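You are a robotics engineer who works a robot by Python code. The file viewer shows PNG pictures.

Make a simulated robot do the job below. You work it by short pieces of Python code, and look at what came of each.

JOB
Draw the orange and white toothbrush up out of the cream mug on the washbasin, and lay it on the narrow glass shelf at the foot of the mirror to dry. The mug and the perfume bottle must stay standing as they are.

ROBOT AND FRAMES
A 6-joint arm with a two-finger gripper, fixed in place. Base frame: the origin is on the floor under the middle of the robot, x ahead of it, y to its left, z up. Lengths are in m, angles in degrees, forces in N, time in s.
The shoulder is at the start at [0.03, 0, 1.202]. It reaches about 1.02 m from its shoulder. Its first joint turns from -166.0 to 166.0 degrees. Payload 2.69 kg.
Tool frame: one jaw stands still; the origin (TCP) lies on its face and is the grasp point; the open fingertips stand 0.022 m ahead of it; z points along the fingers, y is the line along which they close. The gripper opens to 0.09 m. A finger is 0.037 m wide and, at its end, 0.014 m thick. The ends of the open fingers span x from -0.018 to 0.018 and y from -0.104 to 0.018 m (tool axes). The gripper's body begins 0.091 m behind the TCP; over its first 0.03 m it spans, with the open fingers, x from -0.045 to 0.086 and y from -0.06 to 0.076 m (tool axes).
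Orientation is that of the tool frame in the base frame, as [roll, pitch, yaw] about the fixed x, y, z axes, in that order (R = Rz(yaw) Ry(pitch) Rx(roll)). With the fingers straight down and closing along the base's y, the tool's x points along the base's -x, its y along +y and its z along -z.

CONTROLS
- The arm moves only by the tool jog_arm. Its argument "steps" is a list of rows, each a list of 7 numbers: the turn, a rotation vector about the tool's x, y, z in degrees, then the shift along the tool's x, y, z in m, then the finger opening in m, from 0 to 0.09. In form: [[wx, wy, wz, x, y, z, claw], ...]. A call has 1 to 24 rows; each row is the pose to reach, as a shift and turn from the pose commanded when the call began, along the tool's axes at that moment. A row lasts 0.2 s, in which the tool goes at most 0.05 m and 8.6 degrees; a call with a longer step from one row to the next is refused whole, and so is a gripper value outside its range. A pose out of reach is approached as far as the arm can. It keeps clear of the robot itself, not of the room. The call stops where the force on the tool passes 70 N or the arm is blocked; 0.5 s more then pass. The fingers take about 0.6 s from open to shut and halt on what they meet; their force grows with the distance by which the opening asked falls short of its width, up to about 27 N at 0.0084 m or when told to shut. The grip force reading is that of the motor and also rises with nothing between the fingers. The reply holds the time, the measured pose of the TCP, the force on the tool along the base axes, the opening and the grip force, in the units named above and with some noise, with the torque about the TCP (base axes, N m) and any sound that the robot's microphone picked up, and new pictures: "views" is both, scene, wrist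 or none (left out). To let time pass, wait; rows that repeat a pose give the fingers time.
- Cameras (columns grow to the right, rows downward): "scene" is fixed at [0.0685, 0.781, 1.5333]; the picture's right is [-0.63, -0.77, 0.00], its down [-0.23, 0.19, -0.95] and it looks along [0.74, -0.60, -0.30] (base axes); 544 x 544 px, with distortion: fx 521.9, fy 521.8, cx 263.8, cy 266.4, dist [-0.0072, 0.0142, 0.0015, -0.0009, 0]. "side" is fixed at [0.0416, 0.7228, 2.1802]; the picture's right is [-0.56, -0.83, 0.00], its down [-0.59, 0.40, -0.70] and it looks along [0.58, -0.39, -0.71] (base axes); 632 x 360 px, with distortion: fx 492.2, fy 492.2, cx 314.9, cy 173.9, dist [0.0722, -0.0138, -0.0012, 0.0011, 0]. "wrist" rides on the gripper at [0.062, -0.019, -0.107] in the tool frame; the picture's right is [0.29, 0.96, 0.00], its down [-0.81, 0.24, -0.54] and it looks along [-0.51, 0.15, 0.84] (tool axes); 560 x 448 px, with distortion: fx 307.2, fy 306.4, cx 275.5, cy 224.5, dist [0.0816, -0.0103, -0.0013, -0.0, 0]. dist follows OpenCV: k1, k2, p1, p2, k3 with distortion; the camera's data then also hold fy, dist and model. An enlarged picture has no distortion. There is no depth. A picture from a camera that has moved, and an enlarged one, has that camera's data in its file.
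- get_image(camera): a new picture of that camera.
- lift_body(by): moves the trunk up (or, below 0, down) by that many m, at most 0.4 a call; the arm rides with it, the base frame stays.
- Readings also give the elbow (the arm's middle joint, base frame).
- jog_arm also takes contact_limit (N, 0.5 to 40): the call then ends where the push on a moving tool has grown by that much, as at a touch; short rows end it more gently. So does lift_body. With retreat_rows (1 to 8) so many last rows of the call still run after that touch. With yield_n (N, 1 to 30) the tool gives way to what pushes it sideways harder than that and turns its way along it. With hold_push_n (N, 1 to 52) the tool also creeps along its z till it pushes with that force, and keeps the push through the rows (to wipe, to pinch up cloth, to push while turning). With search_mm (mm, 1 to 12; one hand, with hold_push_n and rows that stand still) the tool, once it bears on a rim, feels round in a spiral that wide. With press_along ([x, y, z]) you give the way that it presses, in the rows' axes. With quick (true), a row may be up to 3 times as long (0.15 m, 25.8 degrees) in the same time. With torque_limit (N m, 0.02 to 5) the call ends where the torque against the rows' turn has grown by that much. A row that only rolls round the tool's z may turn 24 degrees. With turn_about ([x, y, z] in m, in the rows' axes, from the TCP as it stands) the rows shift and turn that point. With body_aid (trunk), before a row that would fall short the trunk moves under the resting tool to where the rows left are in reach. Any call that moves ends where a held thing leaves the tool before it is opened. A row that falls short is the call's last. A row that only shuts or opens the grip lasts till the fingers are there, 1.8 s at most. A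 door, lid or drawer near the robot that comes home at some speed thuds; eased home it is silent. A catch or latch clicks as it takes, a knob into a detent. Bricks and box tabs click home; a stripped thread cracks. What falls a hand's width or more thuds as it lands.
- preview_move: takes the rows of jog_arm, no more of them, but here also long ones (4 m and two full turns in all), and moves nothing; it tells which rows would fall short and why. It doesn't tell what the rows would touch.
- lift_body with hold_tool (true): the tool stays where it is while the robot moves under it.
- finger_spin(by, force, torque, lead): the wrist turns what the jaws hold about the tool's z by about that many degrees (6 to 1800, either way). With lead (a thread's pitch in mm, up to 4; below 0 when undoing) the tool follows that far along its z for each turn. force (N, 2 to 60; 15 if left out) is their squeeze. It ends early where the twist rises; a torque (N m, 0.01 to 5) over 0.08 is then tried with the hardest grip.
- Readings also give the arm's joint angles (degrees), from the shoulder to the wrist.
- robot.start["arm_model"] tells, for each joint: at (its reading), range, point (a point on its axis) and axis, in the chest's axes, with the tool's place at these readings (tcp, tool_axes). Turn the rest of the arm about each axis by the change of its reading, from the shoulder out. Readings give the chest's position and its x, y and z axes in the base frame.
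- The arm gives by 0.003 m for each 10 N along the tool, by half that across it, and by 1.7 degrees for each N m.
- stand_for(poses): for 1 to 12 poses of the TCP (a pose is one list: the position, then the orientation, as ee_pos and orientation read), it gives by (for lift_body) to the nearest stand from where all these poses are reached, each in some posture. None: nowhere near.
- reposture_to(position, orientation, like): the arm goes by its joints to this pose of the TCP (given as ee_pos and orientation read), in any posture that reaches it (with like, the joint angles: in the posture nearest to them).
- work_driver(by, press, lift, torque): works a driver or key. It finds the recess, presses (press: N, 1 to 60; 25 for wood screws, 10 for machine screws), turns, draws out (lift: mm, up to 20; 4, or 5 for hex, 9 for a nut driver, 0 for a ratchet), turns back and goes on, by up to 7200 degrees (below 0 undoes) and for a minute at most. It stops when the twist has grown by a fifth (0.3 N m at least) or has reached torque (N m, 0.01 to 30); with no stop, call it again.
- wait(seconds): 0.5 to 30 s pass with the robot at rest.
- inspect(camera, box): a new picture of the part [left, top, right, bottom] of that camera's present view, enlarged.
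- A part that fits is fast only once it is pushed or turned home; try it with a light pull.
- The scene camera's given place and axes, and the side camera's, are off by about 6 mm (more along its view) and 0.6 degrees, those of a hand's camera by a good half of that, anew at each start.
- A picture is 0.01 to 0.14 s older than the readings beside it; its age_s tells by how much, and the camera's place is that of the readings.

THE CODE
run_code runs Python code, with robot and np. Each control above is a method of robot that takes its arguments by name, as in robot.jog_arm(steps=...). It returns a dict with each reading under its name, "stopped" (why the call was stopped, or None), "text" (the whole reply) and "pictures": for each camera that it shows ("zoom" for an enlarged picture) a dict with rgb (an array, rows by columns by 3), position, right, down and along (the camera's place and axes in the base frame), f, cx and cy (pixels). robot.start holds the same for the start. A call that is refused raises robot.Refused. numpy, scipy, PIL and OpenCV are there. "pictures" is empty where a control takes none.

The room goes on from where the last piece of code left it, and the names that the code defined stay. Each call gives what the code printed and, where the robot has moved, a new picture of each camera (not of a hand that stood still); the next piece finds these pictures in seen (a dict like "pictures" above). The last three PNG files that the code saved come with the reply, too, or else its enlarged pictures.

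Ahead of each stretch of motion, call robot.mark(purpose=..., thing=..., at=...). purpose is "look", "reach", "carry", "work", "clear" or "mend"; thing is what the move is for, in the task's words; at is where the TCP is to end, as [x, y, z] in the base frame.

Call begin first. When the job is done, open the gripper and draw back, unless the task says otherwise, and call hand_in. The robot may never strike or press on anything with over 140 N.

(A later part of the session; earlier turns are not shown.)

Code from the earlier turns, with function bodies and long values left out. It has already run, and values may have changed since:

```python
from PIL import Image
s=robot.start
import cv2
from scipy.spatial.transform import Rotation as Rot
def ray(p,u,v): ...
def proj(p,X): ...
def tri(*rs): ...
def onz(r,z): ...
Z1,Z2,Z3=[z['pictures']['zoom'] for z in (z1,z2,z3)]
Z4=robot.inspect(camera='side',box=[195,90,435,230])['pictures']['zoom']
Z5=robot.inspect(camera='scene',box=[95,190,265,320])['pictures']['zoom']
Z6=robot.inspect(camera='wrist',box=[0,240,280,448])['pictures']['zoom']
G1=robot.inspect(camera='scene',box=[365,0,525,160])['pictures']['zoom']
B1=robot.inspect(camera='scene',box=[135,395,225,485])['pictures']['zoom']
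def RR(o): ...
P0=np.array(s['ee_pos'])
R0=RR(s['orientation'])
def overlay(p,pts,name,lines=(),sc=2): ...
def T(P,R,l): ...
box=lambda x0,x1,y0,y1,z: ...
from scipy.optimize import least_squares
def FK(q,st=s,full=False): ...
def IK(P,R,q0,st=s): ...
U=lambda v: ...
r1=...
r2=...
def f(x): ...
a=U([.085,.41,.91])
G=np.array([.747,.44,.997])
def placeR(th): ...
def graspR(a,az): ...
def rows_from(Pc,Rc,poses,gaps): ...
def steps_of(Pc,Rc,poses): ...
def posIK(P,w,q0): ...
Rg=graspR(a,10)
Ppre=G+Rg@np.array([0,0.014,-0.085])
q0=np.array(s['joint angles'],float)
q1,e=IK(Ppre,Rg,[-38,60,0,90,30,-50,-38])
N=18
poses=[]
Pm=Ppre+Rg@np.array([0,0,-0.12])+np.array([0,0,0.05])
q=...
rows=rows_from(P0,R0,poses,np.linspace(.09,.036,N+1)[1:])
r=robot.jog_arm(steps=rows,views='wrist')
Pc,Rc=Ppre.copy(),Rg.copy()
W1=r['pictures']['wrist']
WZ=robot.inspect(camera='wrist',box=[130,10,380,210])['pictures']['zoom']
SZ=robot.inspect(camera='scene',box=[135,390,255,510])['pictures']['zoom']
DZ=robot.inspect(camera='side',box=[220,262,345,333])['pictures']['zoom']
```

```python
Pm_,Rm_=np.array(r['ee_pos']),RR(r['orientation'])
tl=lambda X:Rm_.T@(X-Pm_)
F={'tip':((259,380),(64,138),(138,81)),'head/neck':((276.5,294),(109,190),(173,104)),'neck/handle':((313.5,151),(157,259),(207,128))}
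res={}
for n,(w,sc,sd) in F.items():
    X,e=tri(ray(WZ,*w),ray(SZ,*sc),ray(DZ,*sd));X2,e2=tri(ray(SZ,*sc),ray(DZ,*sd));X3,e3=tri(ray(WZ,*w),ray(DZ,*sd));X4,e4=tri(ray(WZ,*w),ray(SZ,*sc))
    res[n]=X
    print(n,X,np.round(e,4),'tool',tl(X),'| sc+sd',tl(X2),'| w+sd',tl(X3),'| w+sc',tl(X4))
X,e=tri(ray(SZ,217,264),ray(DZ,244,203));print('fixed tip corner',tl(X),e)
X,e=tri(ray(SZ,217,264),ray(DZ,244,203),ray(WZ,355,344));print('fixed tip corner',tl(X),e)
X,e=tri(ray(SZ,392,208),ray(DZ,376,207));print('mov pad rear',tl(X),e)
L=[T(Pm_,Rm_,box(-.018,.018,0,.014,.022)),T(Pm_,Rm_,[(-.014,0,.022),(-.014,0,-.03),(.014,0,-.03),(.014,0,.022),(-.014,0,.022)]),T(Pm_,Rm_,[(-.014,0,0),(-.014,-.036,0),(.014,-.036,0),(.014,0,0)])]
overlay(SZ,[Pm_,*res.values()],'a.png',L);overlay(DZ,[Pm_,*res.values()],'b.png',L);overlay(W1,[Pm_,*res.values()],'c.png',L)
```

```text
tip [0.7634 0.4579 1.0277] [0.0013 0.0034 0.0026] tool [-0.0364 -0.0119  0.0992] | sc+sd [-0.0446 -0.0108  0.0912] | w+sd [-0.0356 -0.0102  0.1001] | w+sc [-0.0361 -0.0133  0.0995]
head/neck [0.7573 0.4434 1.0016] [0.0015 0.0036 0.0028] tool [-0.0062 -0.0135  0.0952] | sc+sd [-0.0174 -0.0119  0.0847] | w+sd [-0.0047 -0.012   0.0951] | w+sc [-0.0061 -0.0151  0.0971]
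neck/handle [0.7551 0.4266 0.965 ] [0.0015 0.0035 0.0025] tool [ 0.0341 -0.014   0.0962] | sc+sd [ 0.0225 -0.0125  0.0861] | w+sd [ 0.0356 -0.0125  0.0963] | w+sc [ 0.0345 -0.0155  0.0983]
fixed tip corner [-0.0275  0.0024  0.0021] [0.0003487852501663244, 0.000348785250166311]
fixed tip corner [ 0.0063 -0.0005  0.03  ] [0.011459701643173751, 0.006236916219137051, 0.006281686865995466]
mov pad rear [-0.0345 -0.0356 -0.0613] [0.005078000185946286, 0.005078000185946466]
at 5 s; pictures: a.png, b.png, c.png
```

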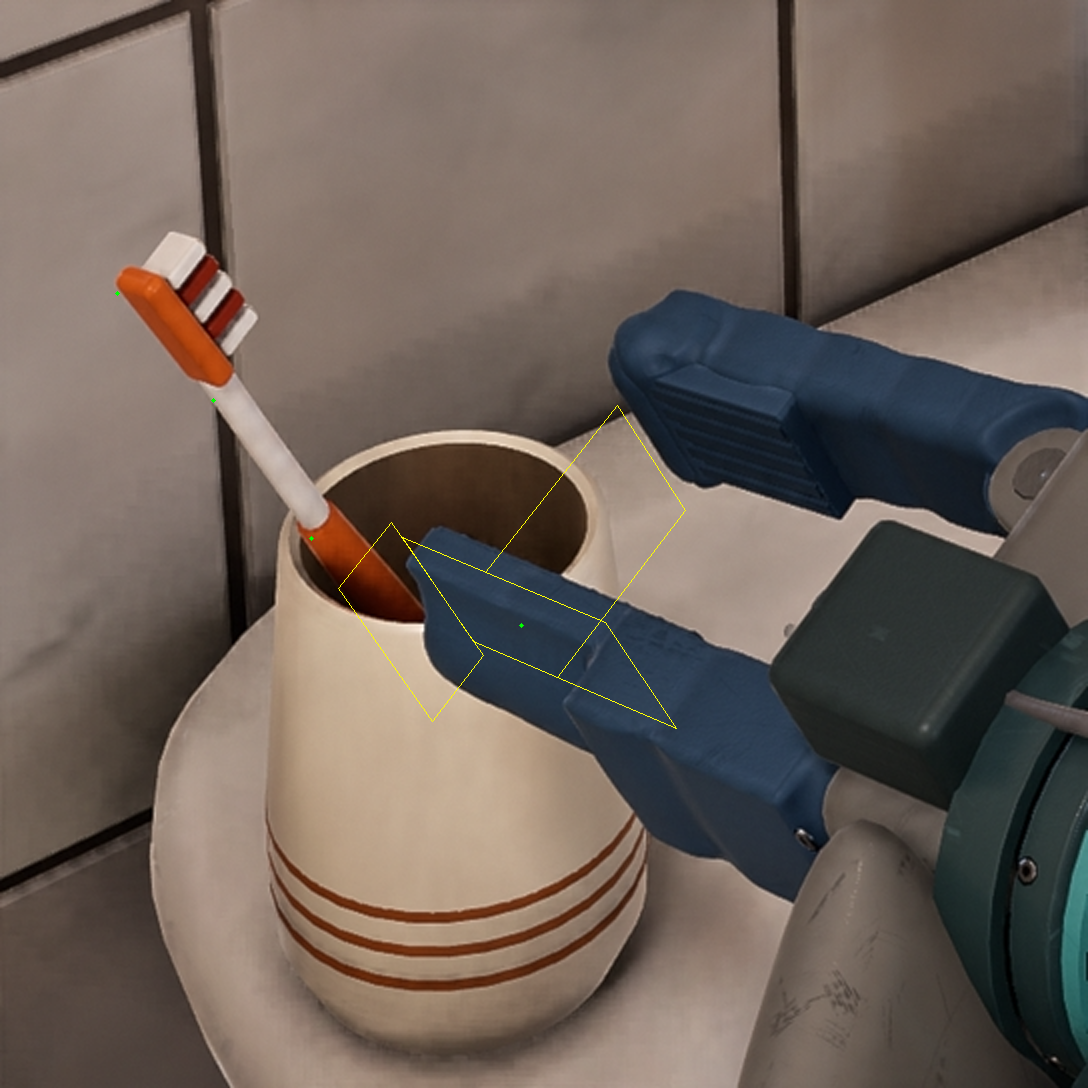

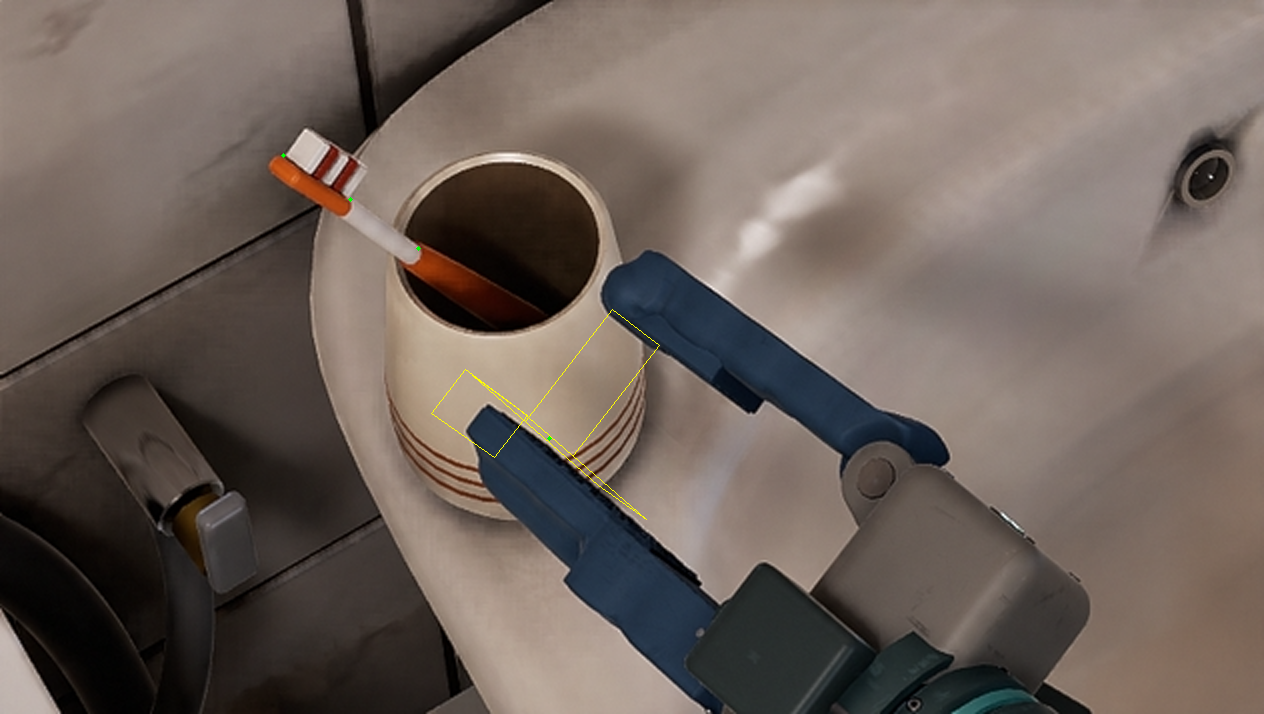

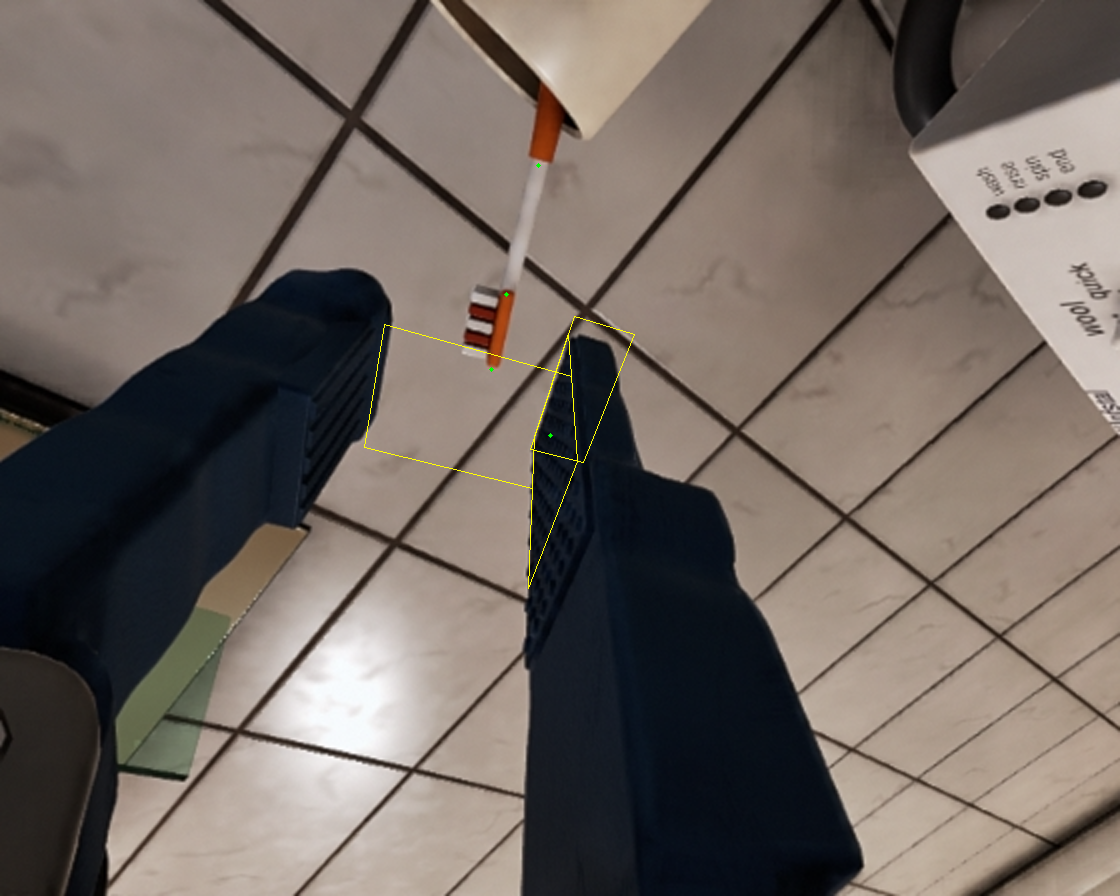

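```python
JZ=robot.inspect(camera='wrist',box=[90,115,330,345])['pictures']['zoom']
KZ=robot.inspect(camera='wrist',box=[0,230,250,430])['pictures']['zoom']
im=(255*(JZ['rgb']/255.)**0.45).astype(np.uint8);Image.fromarray(cv2.resize(im,None,fx=2,fy=2,interpolation=cv2.INTER_CUBIC)).save('a.png')
Image.fromarray(cv2.resize(KZ['rgb'],None,fx=2,fy=2,interpolation=cv2.INTER_CUBIC)).save('b.png')
Z7=robot.inspect(camera='side',box=[195,90,445,230])['pictures']['zoom']
Image.fromarray(cv2.resize(Z7['rgb'],None,fx=2,fy=2,interpolation=cv2.INTER_CUBIC)).save('c.png')
print(tl(W1['position']),tl(WZ['position']),tl(JZ['position']),R0.T@(s['pictures']['wrist']['position']-P0))
```

```text
[ 0.0624 -0.0188 -0.1081] [ 0.0624 -0.0188 -0.1081] [ 0.0624 -0.0188 -0.1081] [ 0.0627 -0.0195 -0.1062]
at 5 s; pictures: a.png, b.png, c.png
```

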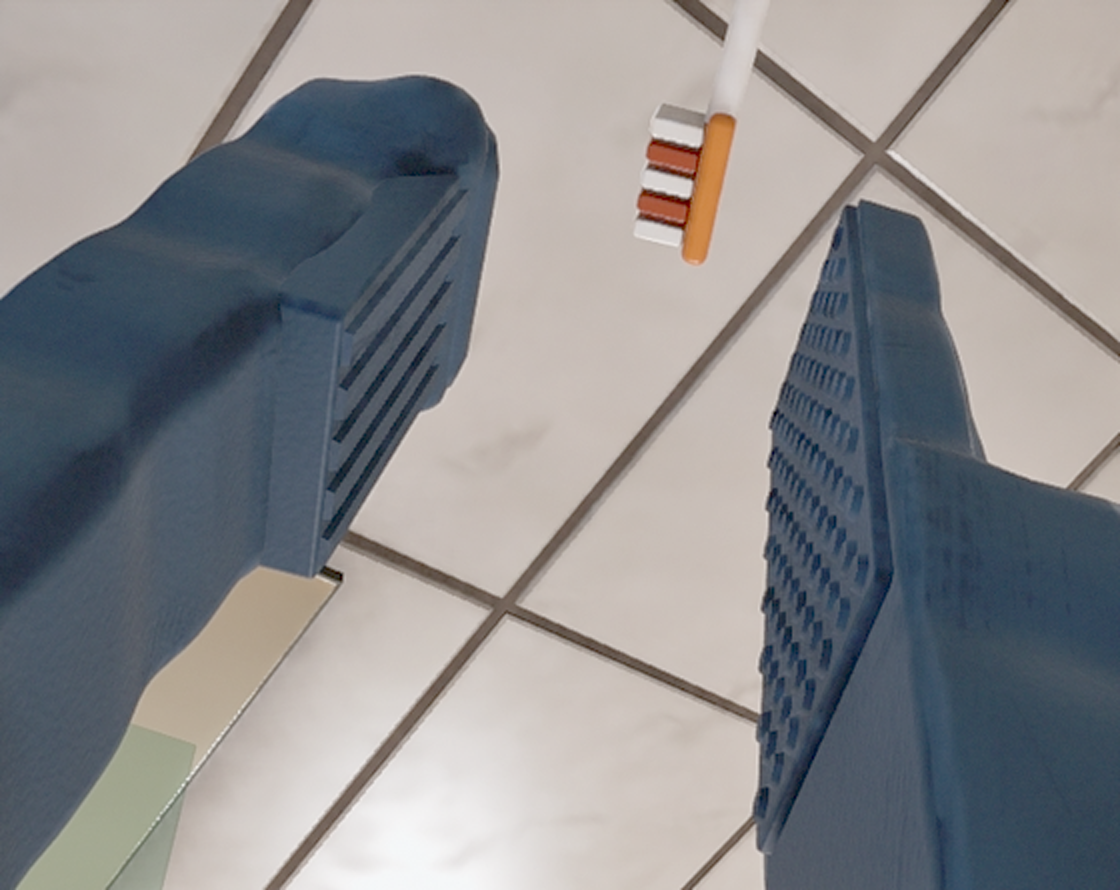

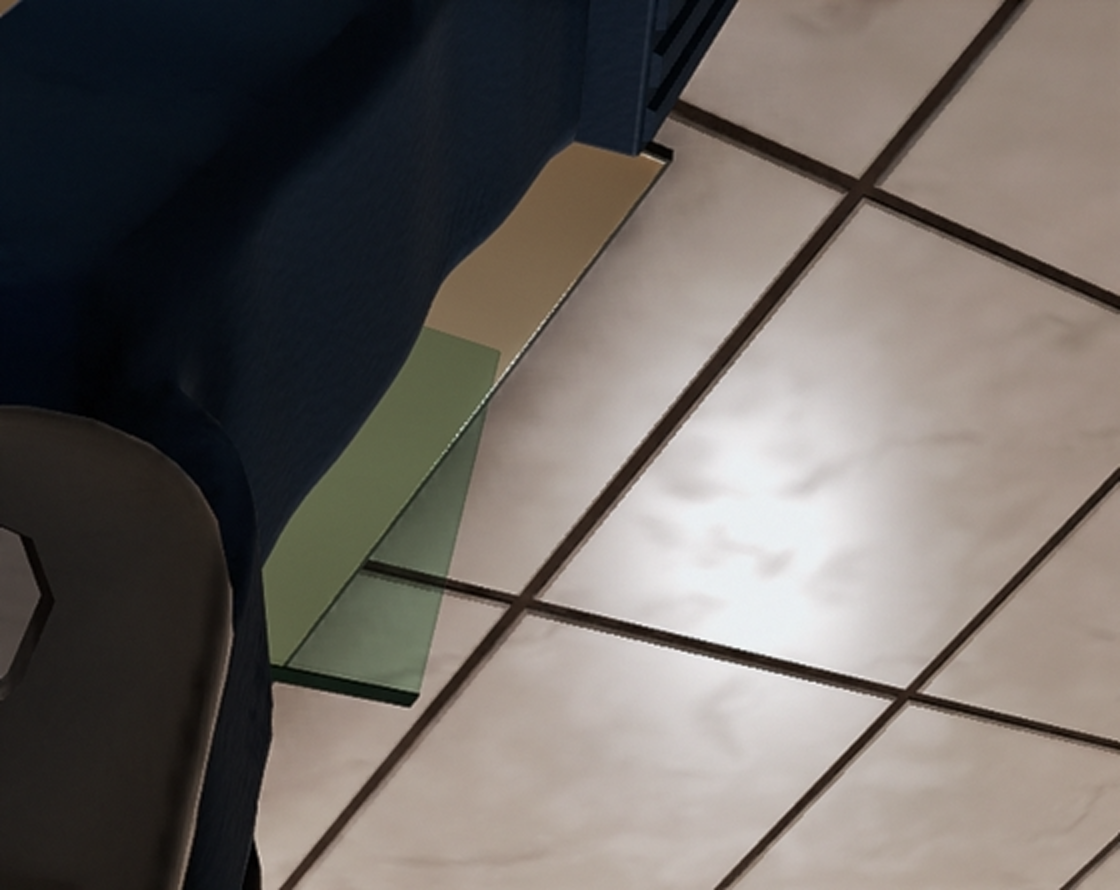

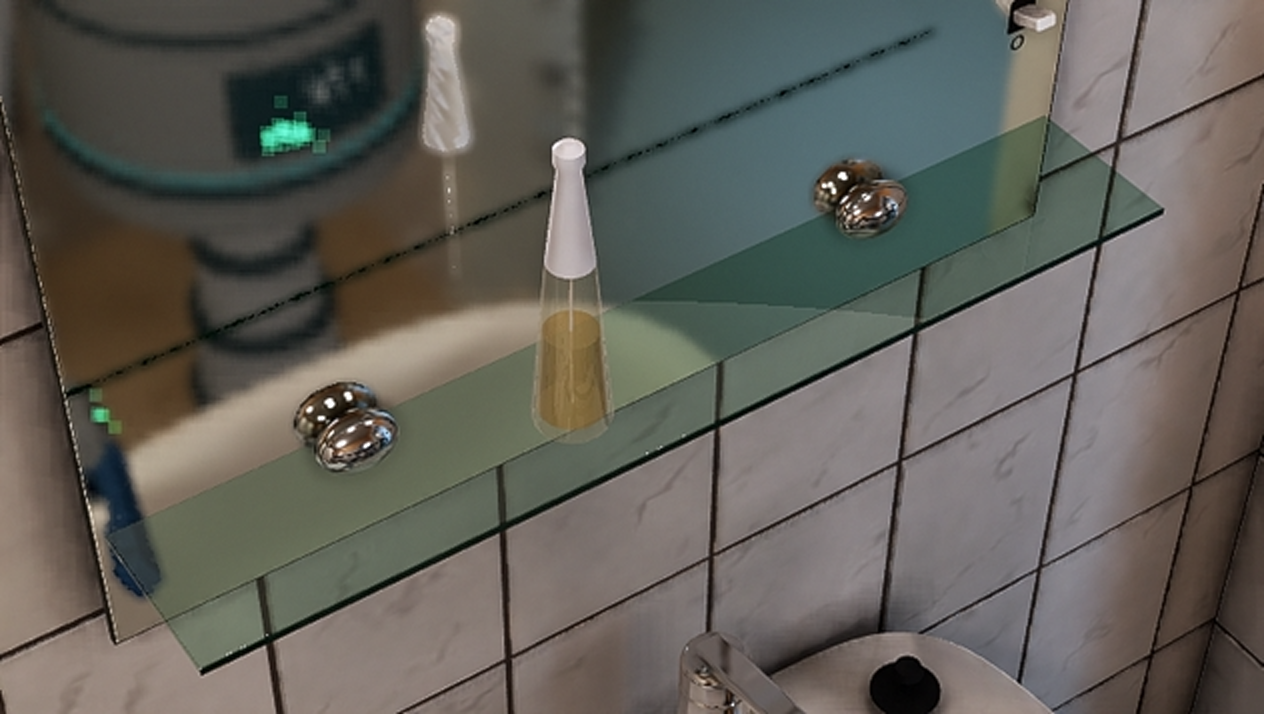

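```python
S0=s['pictures']['scene'];D0=s['pictures']['side'];W0=s['pictures']['wrist']
h=lambda u,v:((u+.5)/2-.5,(v+.5)/2-.5)
obs={
'shelfFLtop':[('s',Z5,(128,353)),('d',Z7,h(201,668)),('w',KZ,h(411,706))],
'shelfFLbot':[('s',Z5,(129,361)),('d',Z7,h(203,673)),('w',KZ,h(419,695))],
'shelfBLbot':[('s',Z5,(42,311)),('w',KZ,h(500,352))],
'mirrorBL':[('s',Z5,(42,447)),('d',Z7,h(117,642)),('w',KZ,h(670,162))],
'shelfFRtop':[('s',Z3,(520,272)),('d',Z7,h(1163,209))],
'knobL':[('s',Z5,(277,265)),('d',Z4,(189,220)),('w',Z6,(492,245))],
'knobR':[('s',Z3,(391,274)),('d',Z4,(448,103)),('w',Z6,(90,171))],
'perftop':[('s',Z3,(264,142)),('d',Z4,(296,72)),('w',Z6,(324,432))],
'plug':[('s',S0,(330,395.5)),('d',D0,(373.5,226)),('w',W0,(128,182))],
'overflow':[('s',S0,(289.5,465)),('d',D0,(338.5,278)),('w',W0,(211.5,169))],
'drain':[('s',S0,(334.5,540)),('d',D0,(363,326)),('w',W0,(226,114))],
}
for n,(w,sc,sd) in F.items(): obs[n]=[('w',WZ,w),('s',SZ,sc),('d',DZ,sd)]
obs['tip']=[('w',WZ,(259,378)),('s',SZ,(65,138)),('d',DZ,(139,82))]
# fixed finger's tip corners (tool frame: +-hw, ~0.001, 0.022)
fing=[('s',SZ,(218,264),Pm_,Rm_,-1),('d',DZ,(244.5,202.5),Pm_,Rm_,-1),('w',JZ,h(848,206),Pm_,Rm_,1),('s',G1,(223,453),P0,R0,1)]
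def adj(p,c):
    A=np.stack([p['right'],p['down'],p['along']],1);A2=A@Rot.from_rotvec(c[3:]).as_matrix()
    q=dict(p);q['position']=p['position']+A@c[:3];q['right'],q['down'],q['along']=A2.T;return q
def BA(obs,fing):
    names=list(obs);X0=[tri(*[ray(p,*uv) for k,p,uv in obs[n]])[0] for n in names]
    def f(x):
        C={'s':x[:6],'d':x[6:12],'w':x[12:18]};e=[]
        for k,sp,sr in(('s',.004,.45),('d',.004,.45),('w',.0025,.3)):
            e+=list(C[k][:3]/np.array([sp,sp,sp*1.5]))+list(np.degrees(C[k][3:])/sr)
        e.append((x[18]-.013)/.002)
        for i,n in enumerate(names):
            X=x[19+3*i:22+3*i]
            for k,p,uv in obs[n]:
                d=np.linalg.norm(X-p['position'])
                e+=list((proj(adj(p,C[k]),X)[0]-uv)/p['f']*d/(0.0007+0.3*d/p['f']))
        for k,p,uv,P,R,sg in fing:
            X=P+R@np.array([sg*x[18],.0007,.0215]);d=np.linalg.norm(X-p['position'])
            e+=list((proj(adj(p,C[k]),X)[0]-uv)/p['f']*d/0.001)
        return np.array(e)
    r=least_squares(f,np.r_[np.zeros(18),.013,np.ravel(X0)],x_scale=0.003)
    x=r.x;C={'s':x[:6],'d':x[6:12],'w':x[12:18]}
    print('cost',r.cost,len(r.fun)-len(x),'hw',x[18])
    for k in C: print(k,C[k][:3],np.degrees(C[k][3:]))
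    return C,{n:x[19+3*i:22+3*i] for i,n in enumerate(names)}
C,XX=BA(obs,fing)
for n,X in XX.items(): print(n,X,tl(X) if n in F else '')
def tray(p,uv,P=None,R=None):
    o,d=ray(p,*uv);return Rm_.T@(o-Pm_),Rm_.T@d
Jc=adj(JZ,C['w'])
for hw in(.011,.012,.013,.014):
    out=[]
    for uv,sg in((h(340,320),1),(h(316,574),-1),(h(460,176),1),(h(890,572),1),(h(764,850),-1),(h(848,206),1)):
        o,d=tray(Jc,uv);out.append((o+d*(sg*hw-o[0])/d[0])[1:].round(4).tolist())
    print(hw,out)
B1c,Z2c=adj(B1,C['s']),adj(Z2,C['d'])
def f(x):
    return [np.linalg.norm(onz(ray(p,*uv),x[2])[:2]-x[:2])-x[3] for p,l in((B1c,r1),(Z2c,r2)) for uv in l]
rim=least_squares(f,[.74,.4,.96,.03]).x;print('rim',rim)
print('base front',tri(ray(adj(Z1,C['s']),280,527),ray(Z2c,350,299)))
```

```text
cost 9.267370615180315 46 hw 0.01467356972417304
s [-0.0037 -0.0047 -0.0066] [-0.1821 -0.2292 -0.2739]
d [-0.0007  0.0019  0.0036] [ 0.3282 -0.1956 -0.0368]
w [-0.0004 -0.0011 -0.0015] [-0.0313  0.1772 -0.0403]
shelfFLtop [0.7671 0.4687 1.2777] 
shelfFLbot [0.7671 0.4684 1.2737] 
shelfBLbot [0.867  0.4682 1.2732] 
mirrorBL [0.8703 0.4744 1.198 ] 
shelfFRtop [ 0.7672 -0.1312  1.2757] 
knobL [0.8601 0.3333 1.2748] 
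knobR [0.8596 0.004  1.2755] 
perftop [0.8117 0.2339 1.4529] 
plug [ 0.8255 -0.0382  0.8545] 
overflow [0.7462 0.1633 0.804 ] 
drain [0.6079 0.1657 0.7149] 
tip [0.7712 0.4601 1.0266] [-0.0369 -0.0113  0.1073]
head/neck [0.7661 0.4456 1.0001] [-0.0065 -0.0129  0.1043]
neck/handle [0.7651 0.4282 0.9618] [ 0.0355 -0.0136  0.1068]
0.011 [[-0.0419, -0.0239], [-0.0403, -0.0292], [-0.0403, 0.0088], [0.0031, -0.0393], [-0.0002, -0.0483], [0.0022, 0.031]]
0.012 [[-0.0415, -0.0255], [-0.0406, -0.0281], [-0.0399, 0.0066], [0.0027, -0.0406], [0.0001, -0.0475], [0.0018, 0.0283]]
0.013 [[-0.0411, -0.0271], [-0.0408, -0.0271], [-0.0395, 0.0043], [0.0022, -0.042], [0.0004, -0.0467], [0.0014, 0.0257]]
0.014 [[-0.0407, -0.0287], [-0.0411, -0.026], [-0.0391, 0.0021], [0.0018, -0.0433], [0.0006, -0.0459], [0.001, 0.0231]]
rim [0.7626 0.4022 0.9491 0.0304]
base front (array([0.7356, 0.418 , 0.8499]), [0.00035937867275590886, 0.00035937867275606417])
at 5 s; pictures: none, as the robot has not moved
```

```python
DZ2=robot.inspect(camera='side',box=[255,278,330,320])['pictures']['zoom']
Dc=adj(DZ,C['d']);Sc=adj(SZ,C['s'])
def onx(p,uv,x):
    o,d=tray(p,uv);return (o+d*(x-o[0])/d[0])
print('hinge',tl(tri(ray(Dc,438,239),ray(Sc,519,237))[0]),onx(Dc,(438,239),-.02))
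for uv in [(301,146),(303,155),(306,135),(324,125),(335,131),(376,207),(382,200),(244.5,202.5),(233,215),(283,290)]:
    print(uv,[onx(Dc,uv,x)[1:].round(4).tolist() for x in(-.013,0,.013)])
for uv in [(497,150),(490,125),(420,75),(310,80),(465,360),(440,400)]:
    print(uv,[onx(Jc,h(*uv),x)[1:].round(4).tolist() for x in(-.013,.01,.013,.016)])
D2c=adj(DZ2,C['d']);D2c['rgb']=(255*(DZ2['rgb']/255.)**0.55).astype(np.uint8)
L=[T(Pm_,Rm_,[(-.013,y,.03),(-.013,y,-.08)]) for y in np.arange(-.06,.021,.01)]+[T(Pm_,Rm_,[(-.013,-.06,z),(-.013,.02,z)]) for z in np.arange(-.08,.031,.01)]
overlay(D2c,T(Pm_,Rm_,[(-.013,0,0)]),'a.png',L)
```

```text
hinge [-0.0147 -0.0473 -0.0845] [-0.02   -0.0476 -0.0883]
(301, 146) [[-0.0396, 0.0157], [-0.0395, 0.0246], [-0.0393, 0.0335]]
(303, 155) [[-0.0368, 0.0112], [-0.0366, 0.02], [-0.0364, 0.0289]]
(306, 135) [[-0.0456, 0.0175], [-0.0455, 0.0264], [-0.0455, 0.0353]]
(324, 125) [[-0.0555, 0.0125], [-0.0555, 0.0213], [-0.0555, 0.0302]]
(335, 131) [[-0.0566, 0.0047], [-0.0567, 0.0134], [-0.0567, 0.0222]]
(376, 207) [[-0.0402, -0.0438], [-0.0401, -0.0356], [-0.0399, -0.0274]]
(382, 200) [[-0.0448, -0.0441], [-0.0447, -0.0359], [-0.0446, -0.0277]]
(244.5, 202.5) [[0.001, 0.0216], [0.0016, 0.0306], [0.0022, 0.0395]]
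(233, 215) [[0.0096, 0.0224], [0.0103, 0.0314], [0.011, 0.0403]]
(283, 290) [[0.0209, -0.0304], [0.0218, -0.022], [0.0226, -0.0136]]
(497, 150) [[-0.047, 0.0756], [-0.0388, 0.0204], [-0.0378, 0.0132], [-0.0367, 0.006]]
(490, 125) [[-0.0501, 0.085], [-0.041, 0.027], [-0.0398, 0.0194], [-0.0387, 0.0119]]
(420, 75) [[-0.0651, 0.0983], [-0.0515, 0.0363], [-0.0498, 0.0283], [-0.048, 0.0202]]
(310, 80) [[-0.0783, 0.0825], [-0.0608, 0.0253], [-0.0585, 0.0178], [-0.0562, 0.0103]]
(465, 360) [[-0.0372, 0.0128], [-0.032, -0.0236], [-0.0313, -0.0283], [-0.0306, -0.0331]]
(440, 400) [[-0.0378, 0.0036], [-0.0324, -0.03], [-0.0317, -0.0344], [-0.031, -0.0388]]
at 5 s; pictures: a.png
```

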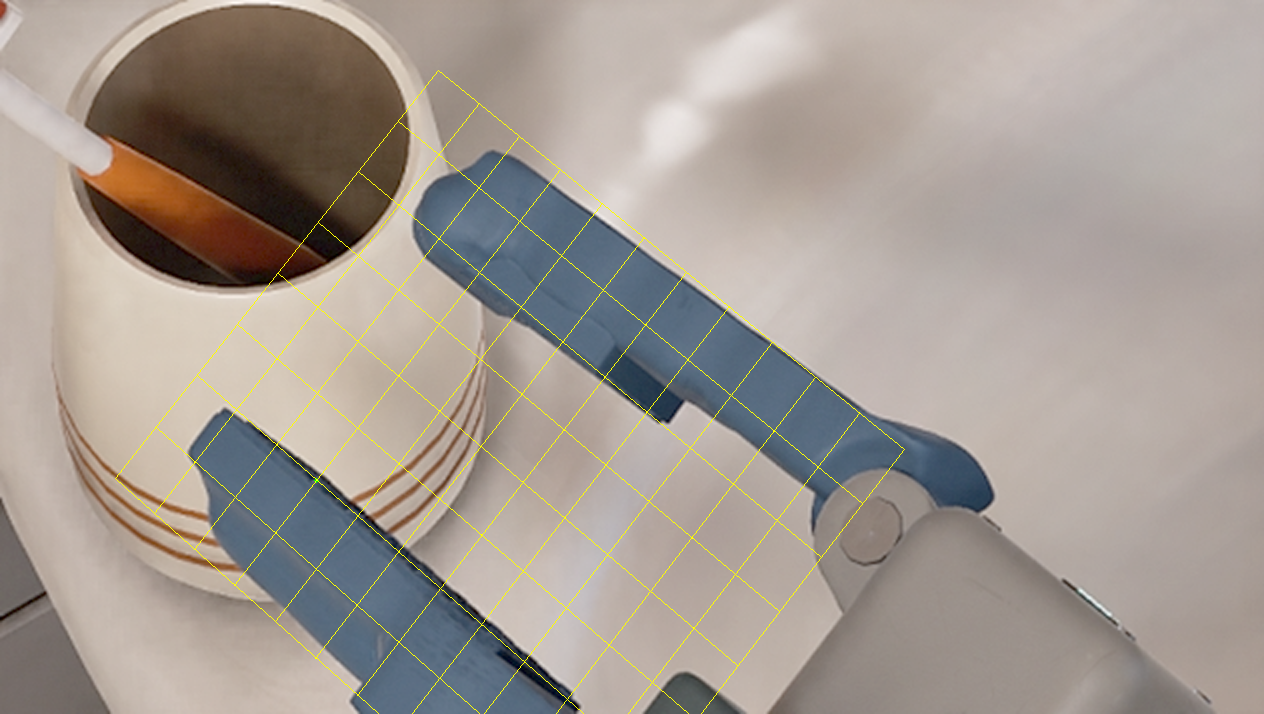

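```python
def go(poses,gaps,**k):
    global Pc,Rc
    rows=rows_from(Pc,Rc,poses,gaps)
    r=robot.jog_arm(steps=rows,**k)
    if r['stopped']: Pc,Rc=np.array(r['ee_pos']),RR(r['orientation'])
    else: Pc,Rc=poses[-1][0].copy(),poses[-1][1].copy()
    print(r['text']);return r
d=np.array([.014,-.006,.103])
way=[(.003,-.001,.014),(.008,-.003,.038),(.012,-.005,.063),(.014,-.006,.083),(.014,-.006,.096),(.014,-.006,.103)]
poses=[(Pc+Rc@np.array(w),Rc) for w in way]
robot.mark(purpose='reach',thing='toothbrush',at=poses[-1][0].tolist())
r=go(poses,[.034,.032,.030,.028,.026,.026],views='wrist')
W2=r['pictures']['wrist']
WZ2=robot.inspect(camera='wrist',box=[130,90,380,340])['pictures']['zoom']
SZ2=robot.inspect(camera='scene',box=[130,390,230,490])['pictures']['zoom']
DZ3=robot.inspect(camera='side',box=[220,255,325,315])['pictures']['zoom']
```

```text
time_s: 6.5
ee_pos: [0.7616, 0.4432, 0.9782]
orientation: [-113.4, 65.6, -101.5]
contact_force: [1.0, 0.6, -0.3]
ft_torque: [0.02, -0.01, -0.01]
finger_gap: 0.0264
grasp_force: 0.0
joint angles: [-38.9, 69.4, 0.0, 76.2, 37.5, -51.7, -43.0]
elbow: [0.3377, 0.2469, 1.306]
joints allow a turn about the tool's z of: [210.0, -130.0]
trunk travel left (down, up): [-0.271, 0.269]
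chest position: [0.005, 0.0027, 1.2002]
chest axes: [[1.0, 0.0, -0.0035], [0.0, 1.0, -0.0024], [0.0035, 0.0024, 1.0]]
at 6 s; pictures: scene, wrist, side, 023_zoom.png, 024_zoom.png, 025_zoom.png
```

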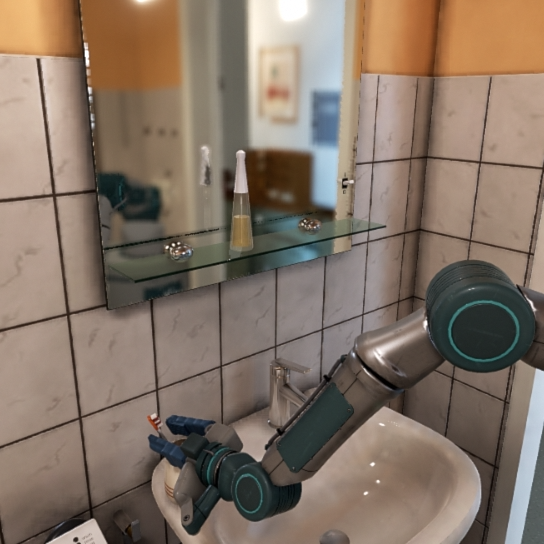

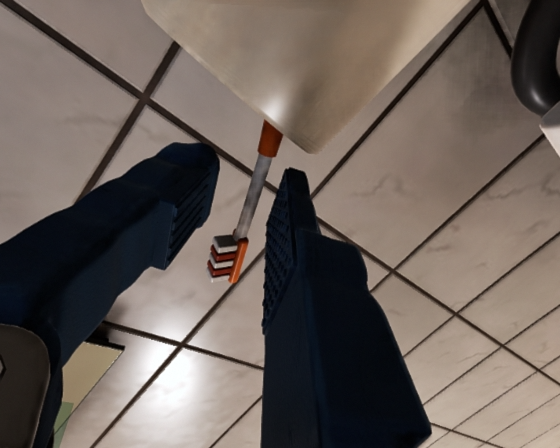

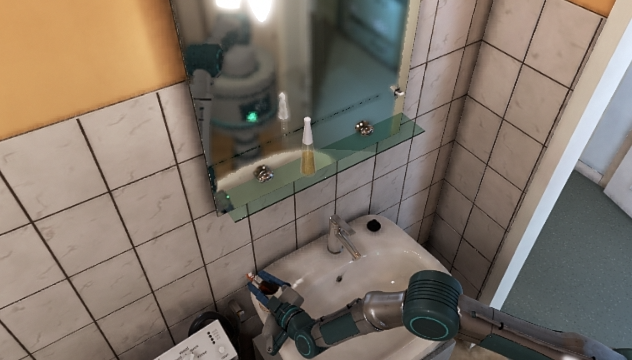

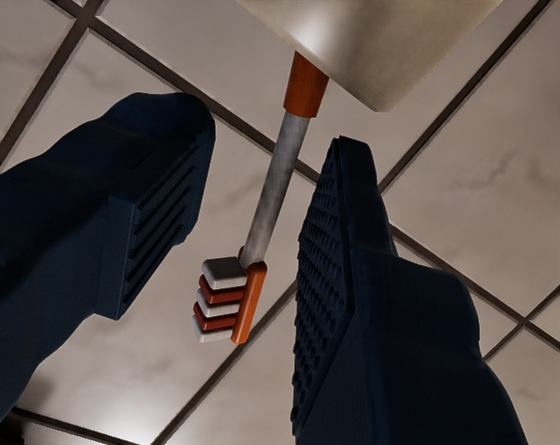

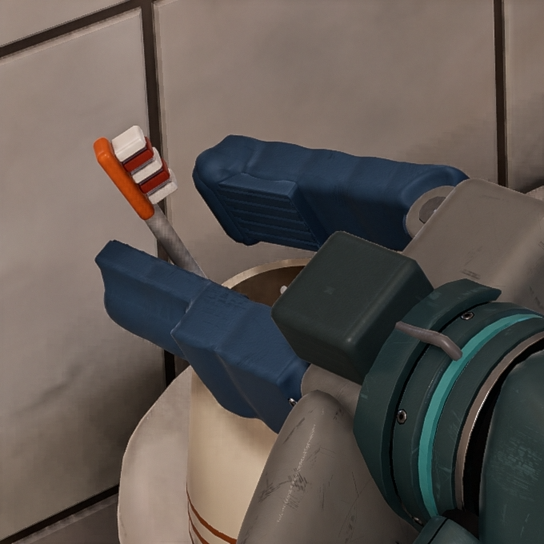

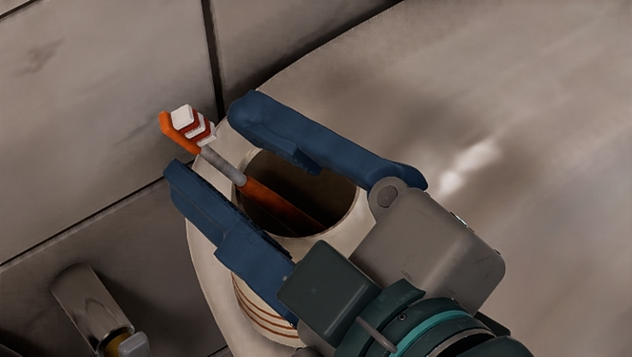

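```python
Pm2,Rm2=np.array(r['ee_pos']),RR(r['orientation'])
tl2=lambda X:Rm2.T@(X-Pm2)
print('cmd-meas',tl2(Pc),tl2(W2['position']))
w2,s2,d2=adj(WZ2,C['w']),adj(SZ2,C['s']),adj(DZ3,C['d'])
F2={'tip':((233,334),(100,142),(164,114)),'head/neck':((253,257),(149,214),(199,150)),'neck/handle':((299,109),None,(243,183))}
for n,(w,sc,sd) in F2.items():
    rs=[ray(w2,*w),ray(d2,*sd)]+([ray(s2,*sc)] if sc else [])
    X,e=tri(*rs);print(n,X,tl2(X),np.round(e,4),'before',tl2(XX[n]))
th=np.linspace(0,2*np.pi,40);rimL=[np.c_[rim[0]+rim[3]*np.cos(th),rim[1]+rim[3]*np.sin(th),0*th+rim[2]]]
L=rimL+[T(Pm2,Rm2,[(-.018,0,0),(.018,0,0)])]
pts=[XX[n] for n in F]
overlay(s2,pts,'a.png',L);overlay(d2,pts,'b.png',L);overlay(w2,pts,'c.png',L)
```

```text
cmd-meas [-0.0005  0.0012  0.0001] [ 0.061  -0.0177 -0.1101]
tip [0.7817 0.4566 1.0278] [-0.0522 -0.0112  0.0137] [0.0018 0.0016 0.0005] before [-0.0517 -0.0053  0.0042]
head/neck [0.7752 0.4442 0.9995] [-0.0209 -0.0101  0.0099] [0.0003 0.0005 0.0003] before [-0.0213 -0.0072  0.0012]
neck/handle [0.7709 0.4269 0.9609] [ 0.0216 -0.0101  0.0091] [0.0002 0.0002] before [ 0.0207 -0.008   0.0036]
at 6 s; pictures: a.png, b.png, c.png
```

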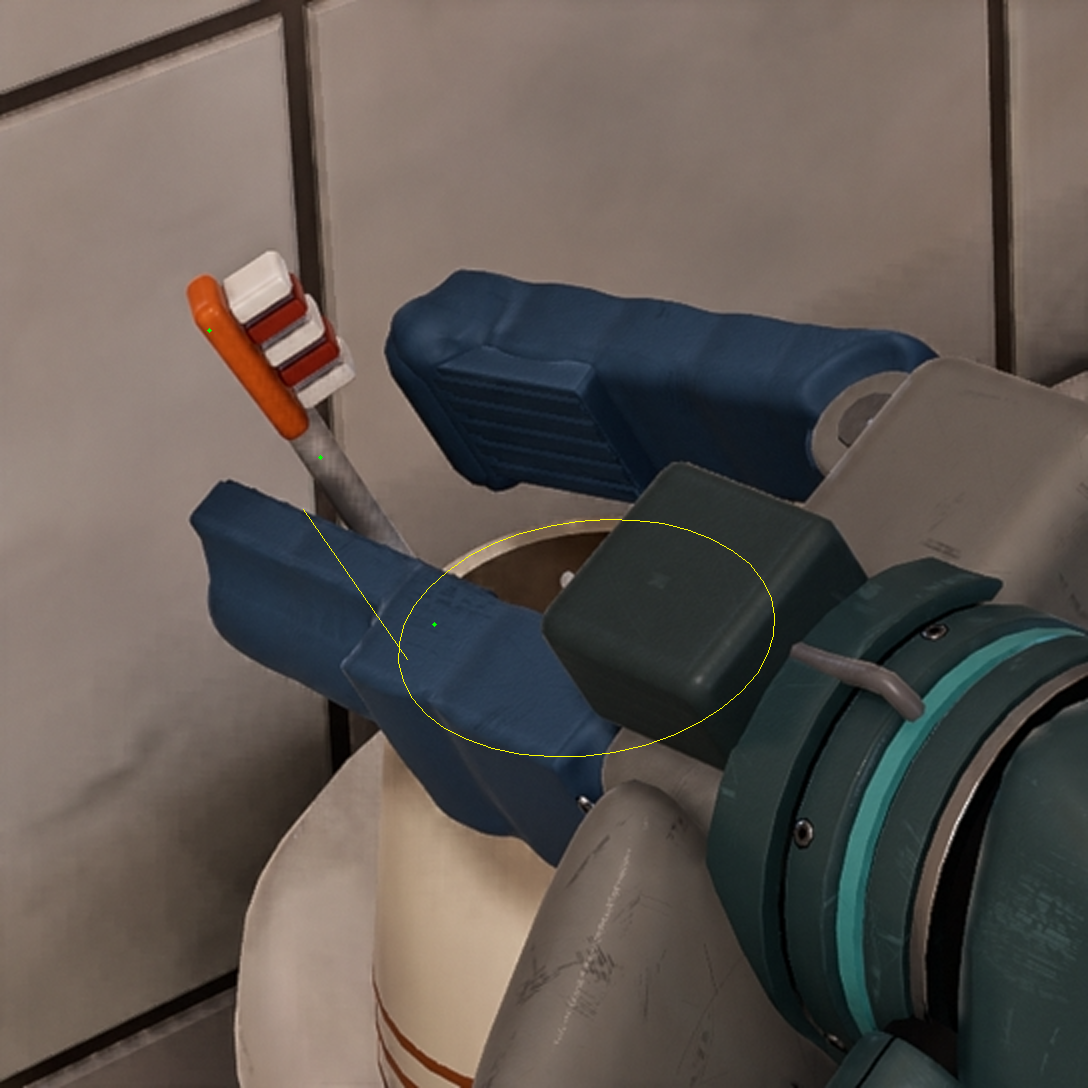

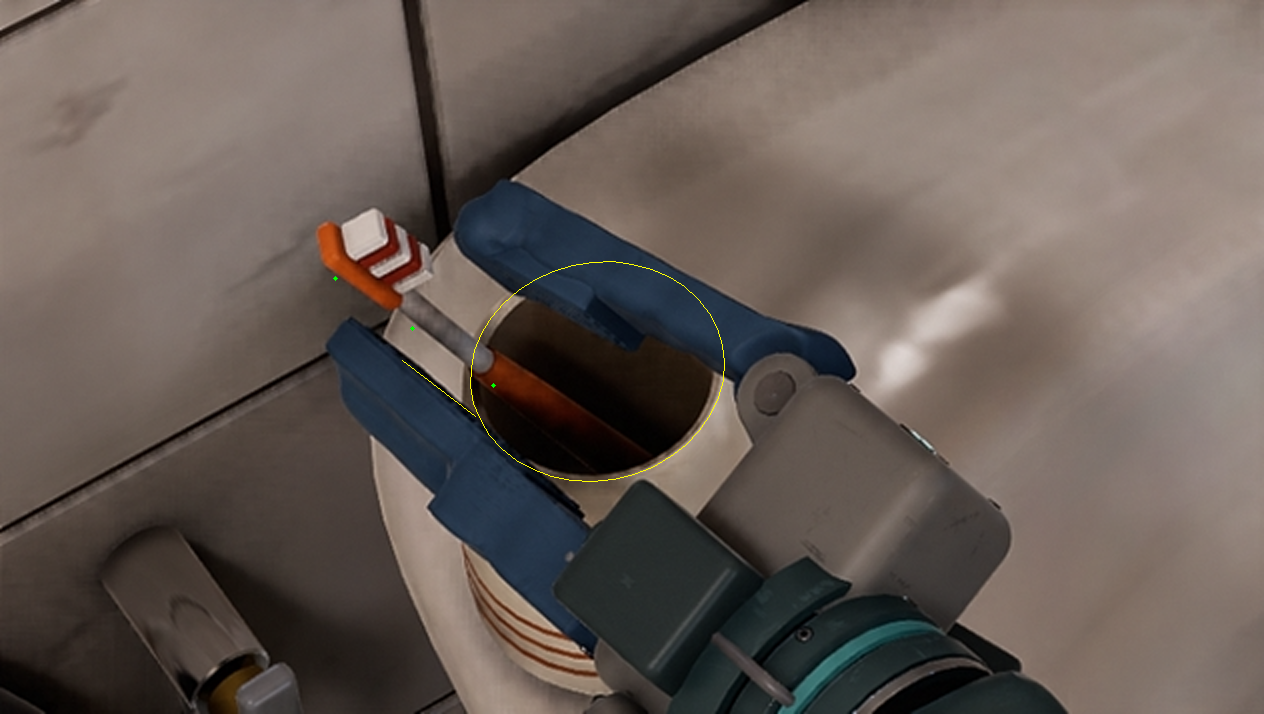

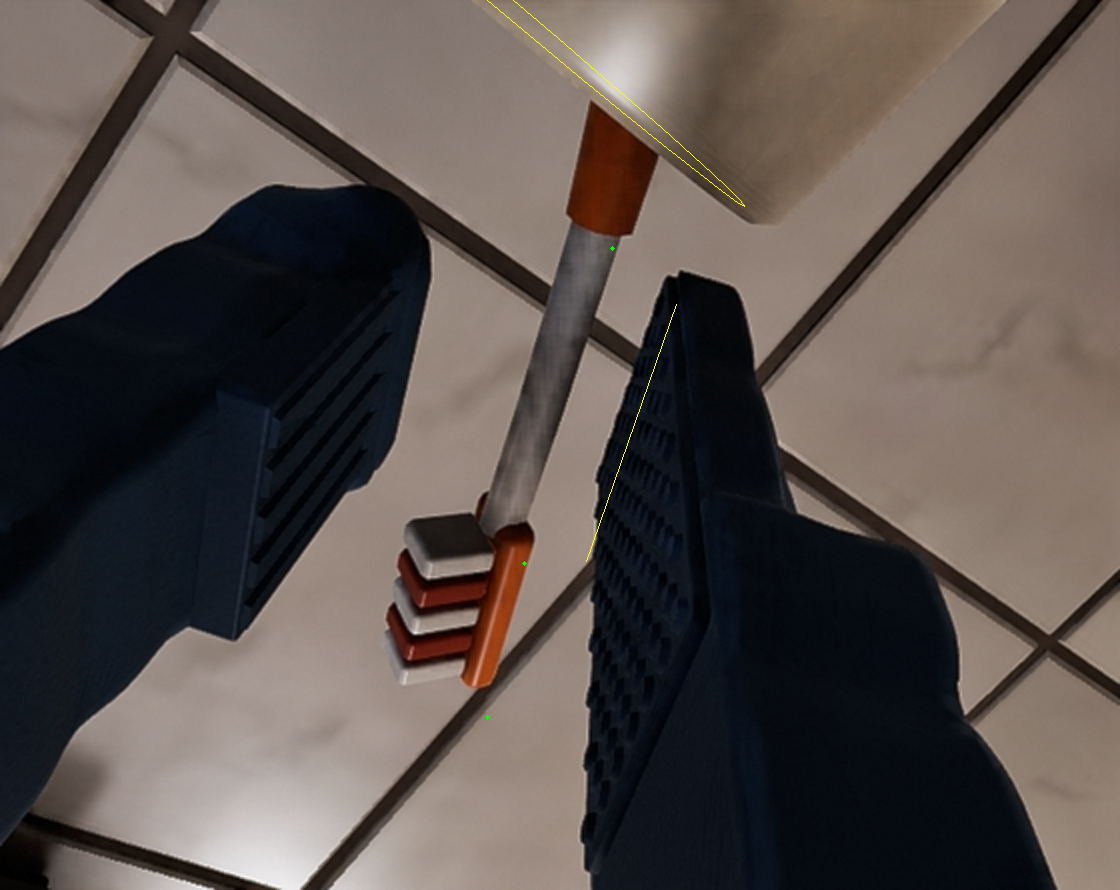

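```python
DZb=robot.inspect(camera='side',box=[220,262,345,333])['pictures']['zoom']
SZb=robot.inspect(camera='scene',box=[135,390,255,510])['pictures']['zoom']
WZb=robot.inspect(camera='wrist',box=[130,90,380,340])
print(WZb['text']);WZb=WZb['pictures']['zoom']
def blend(a_,b,n):
    g=lambda p:cv2.cvtColor(p['rgb'],cv2.COLOR_RGB2GRAY)
    Image.fromarray(cv2.resize(np.dstack([g(a_),g(b),g(b)]),None,fx=2,fy=2)).save(n)
blend(DZ,DZb,'a.png');blend(SZ,SZb,'b.png');blend(WZ2,WZb,'c.png')
print(tl2(WZ2['position']),tl2(WZb['position']))
```

```text
1.80 times; it has an f, cx and cy of its own
[ 0.061  -0.0177 -0.1101] [ 0.061  -0.0177 -0.1101]
at 6 s; pictures: a.png, b.png, c.png
```

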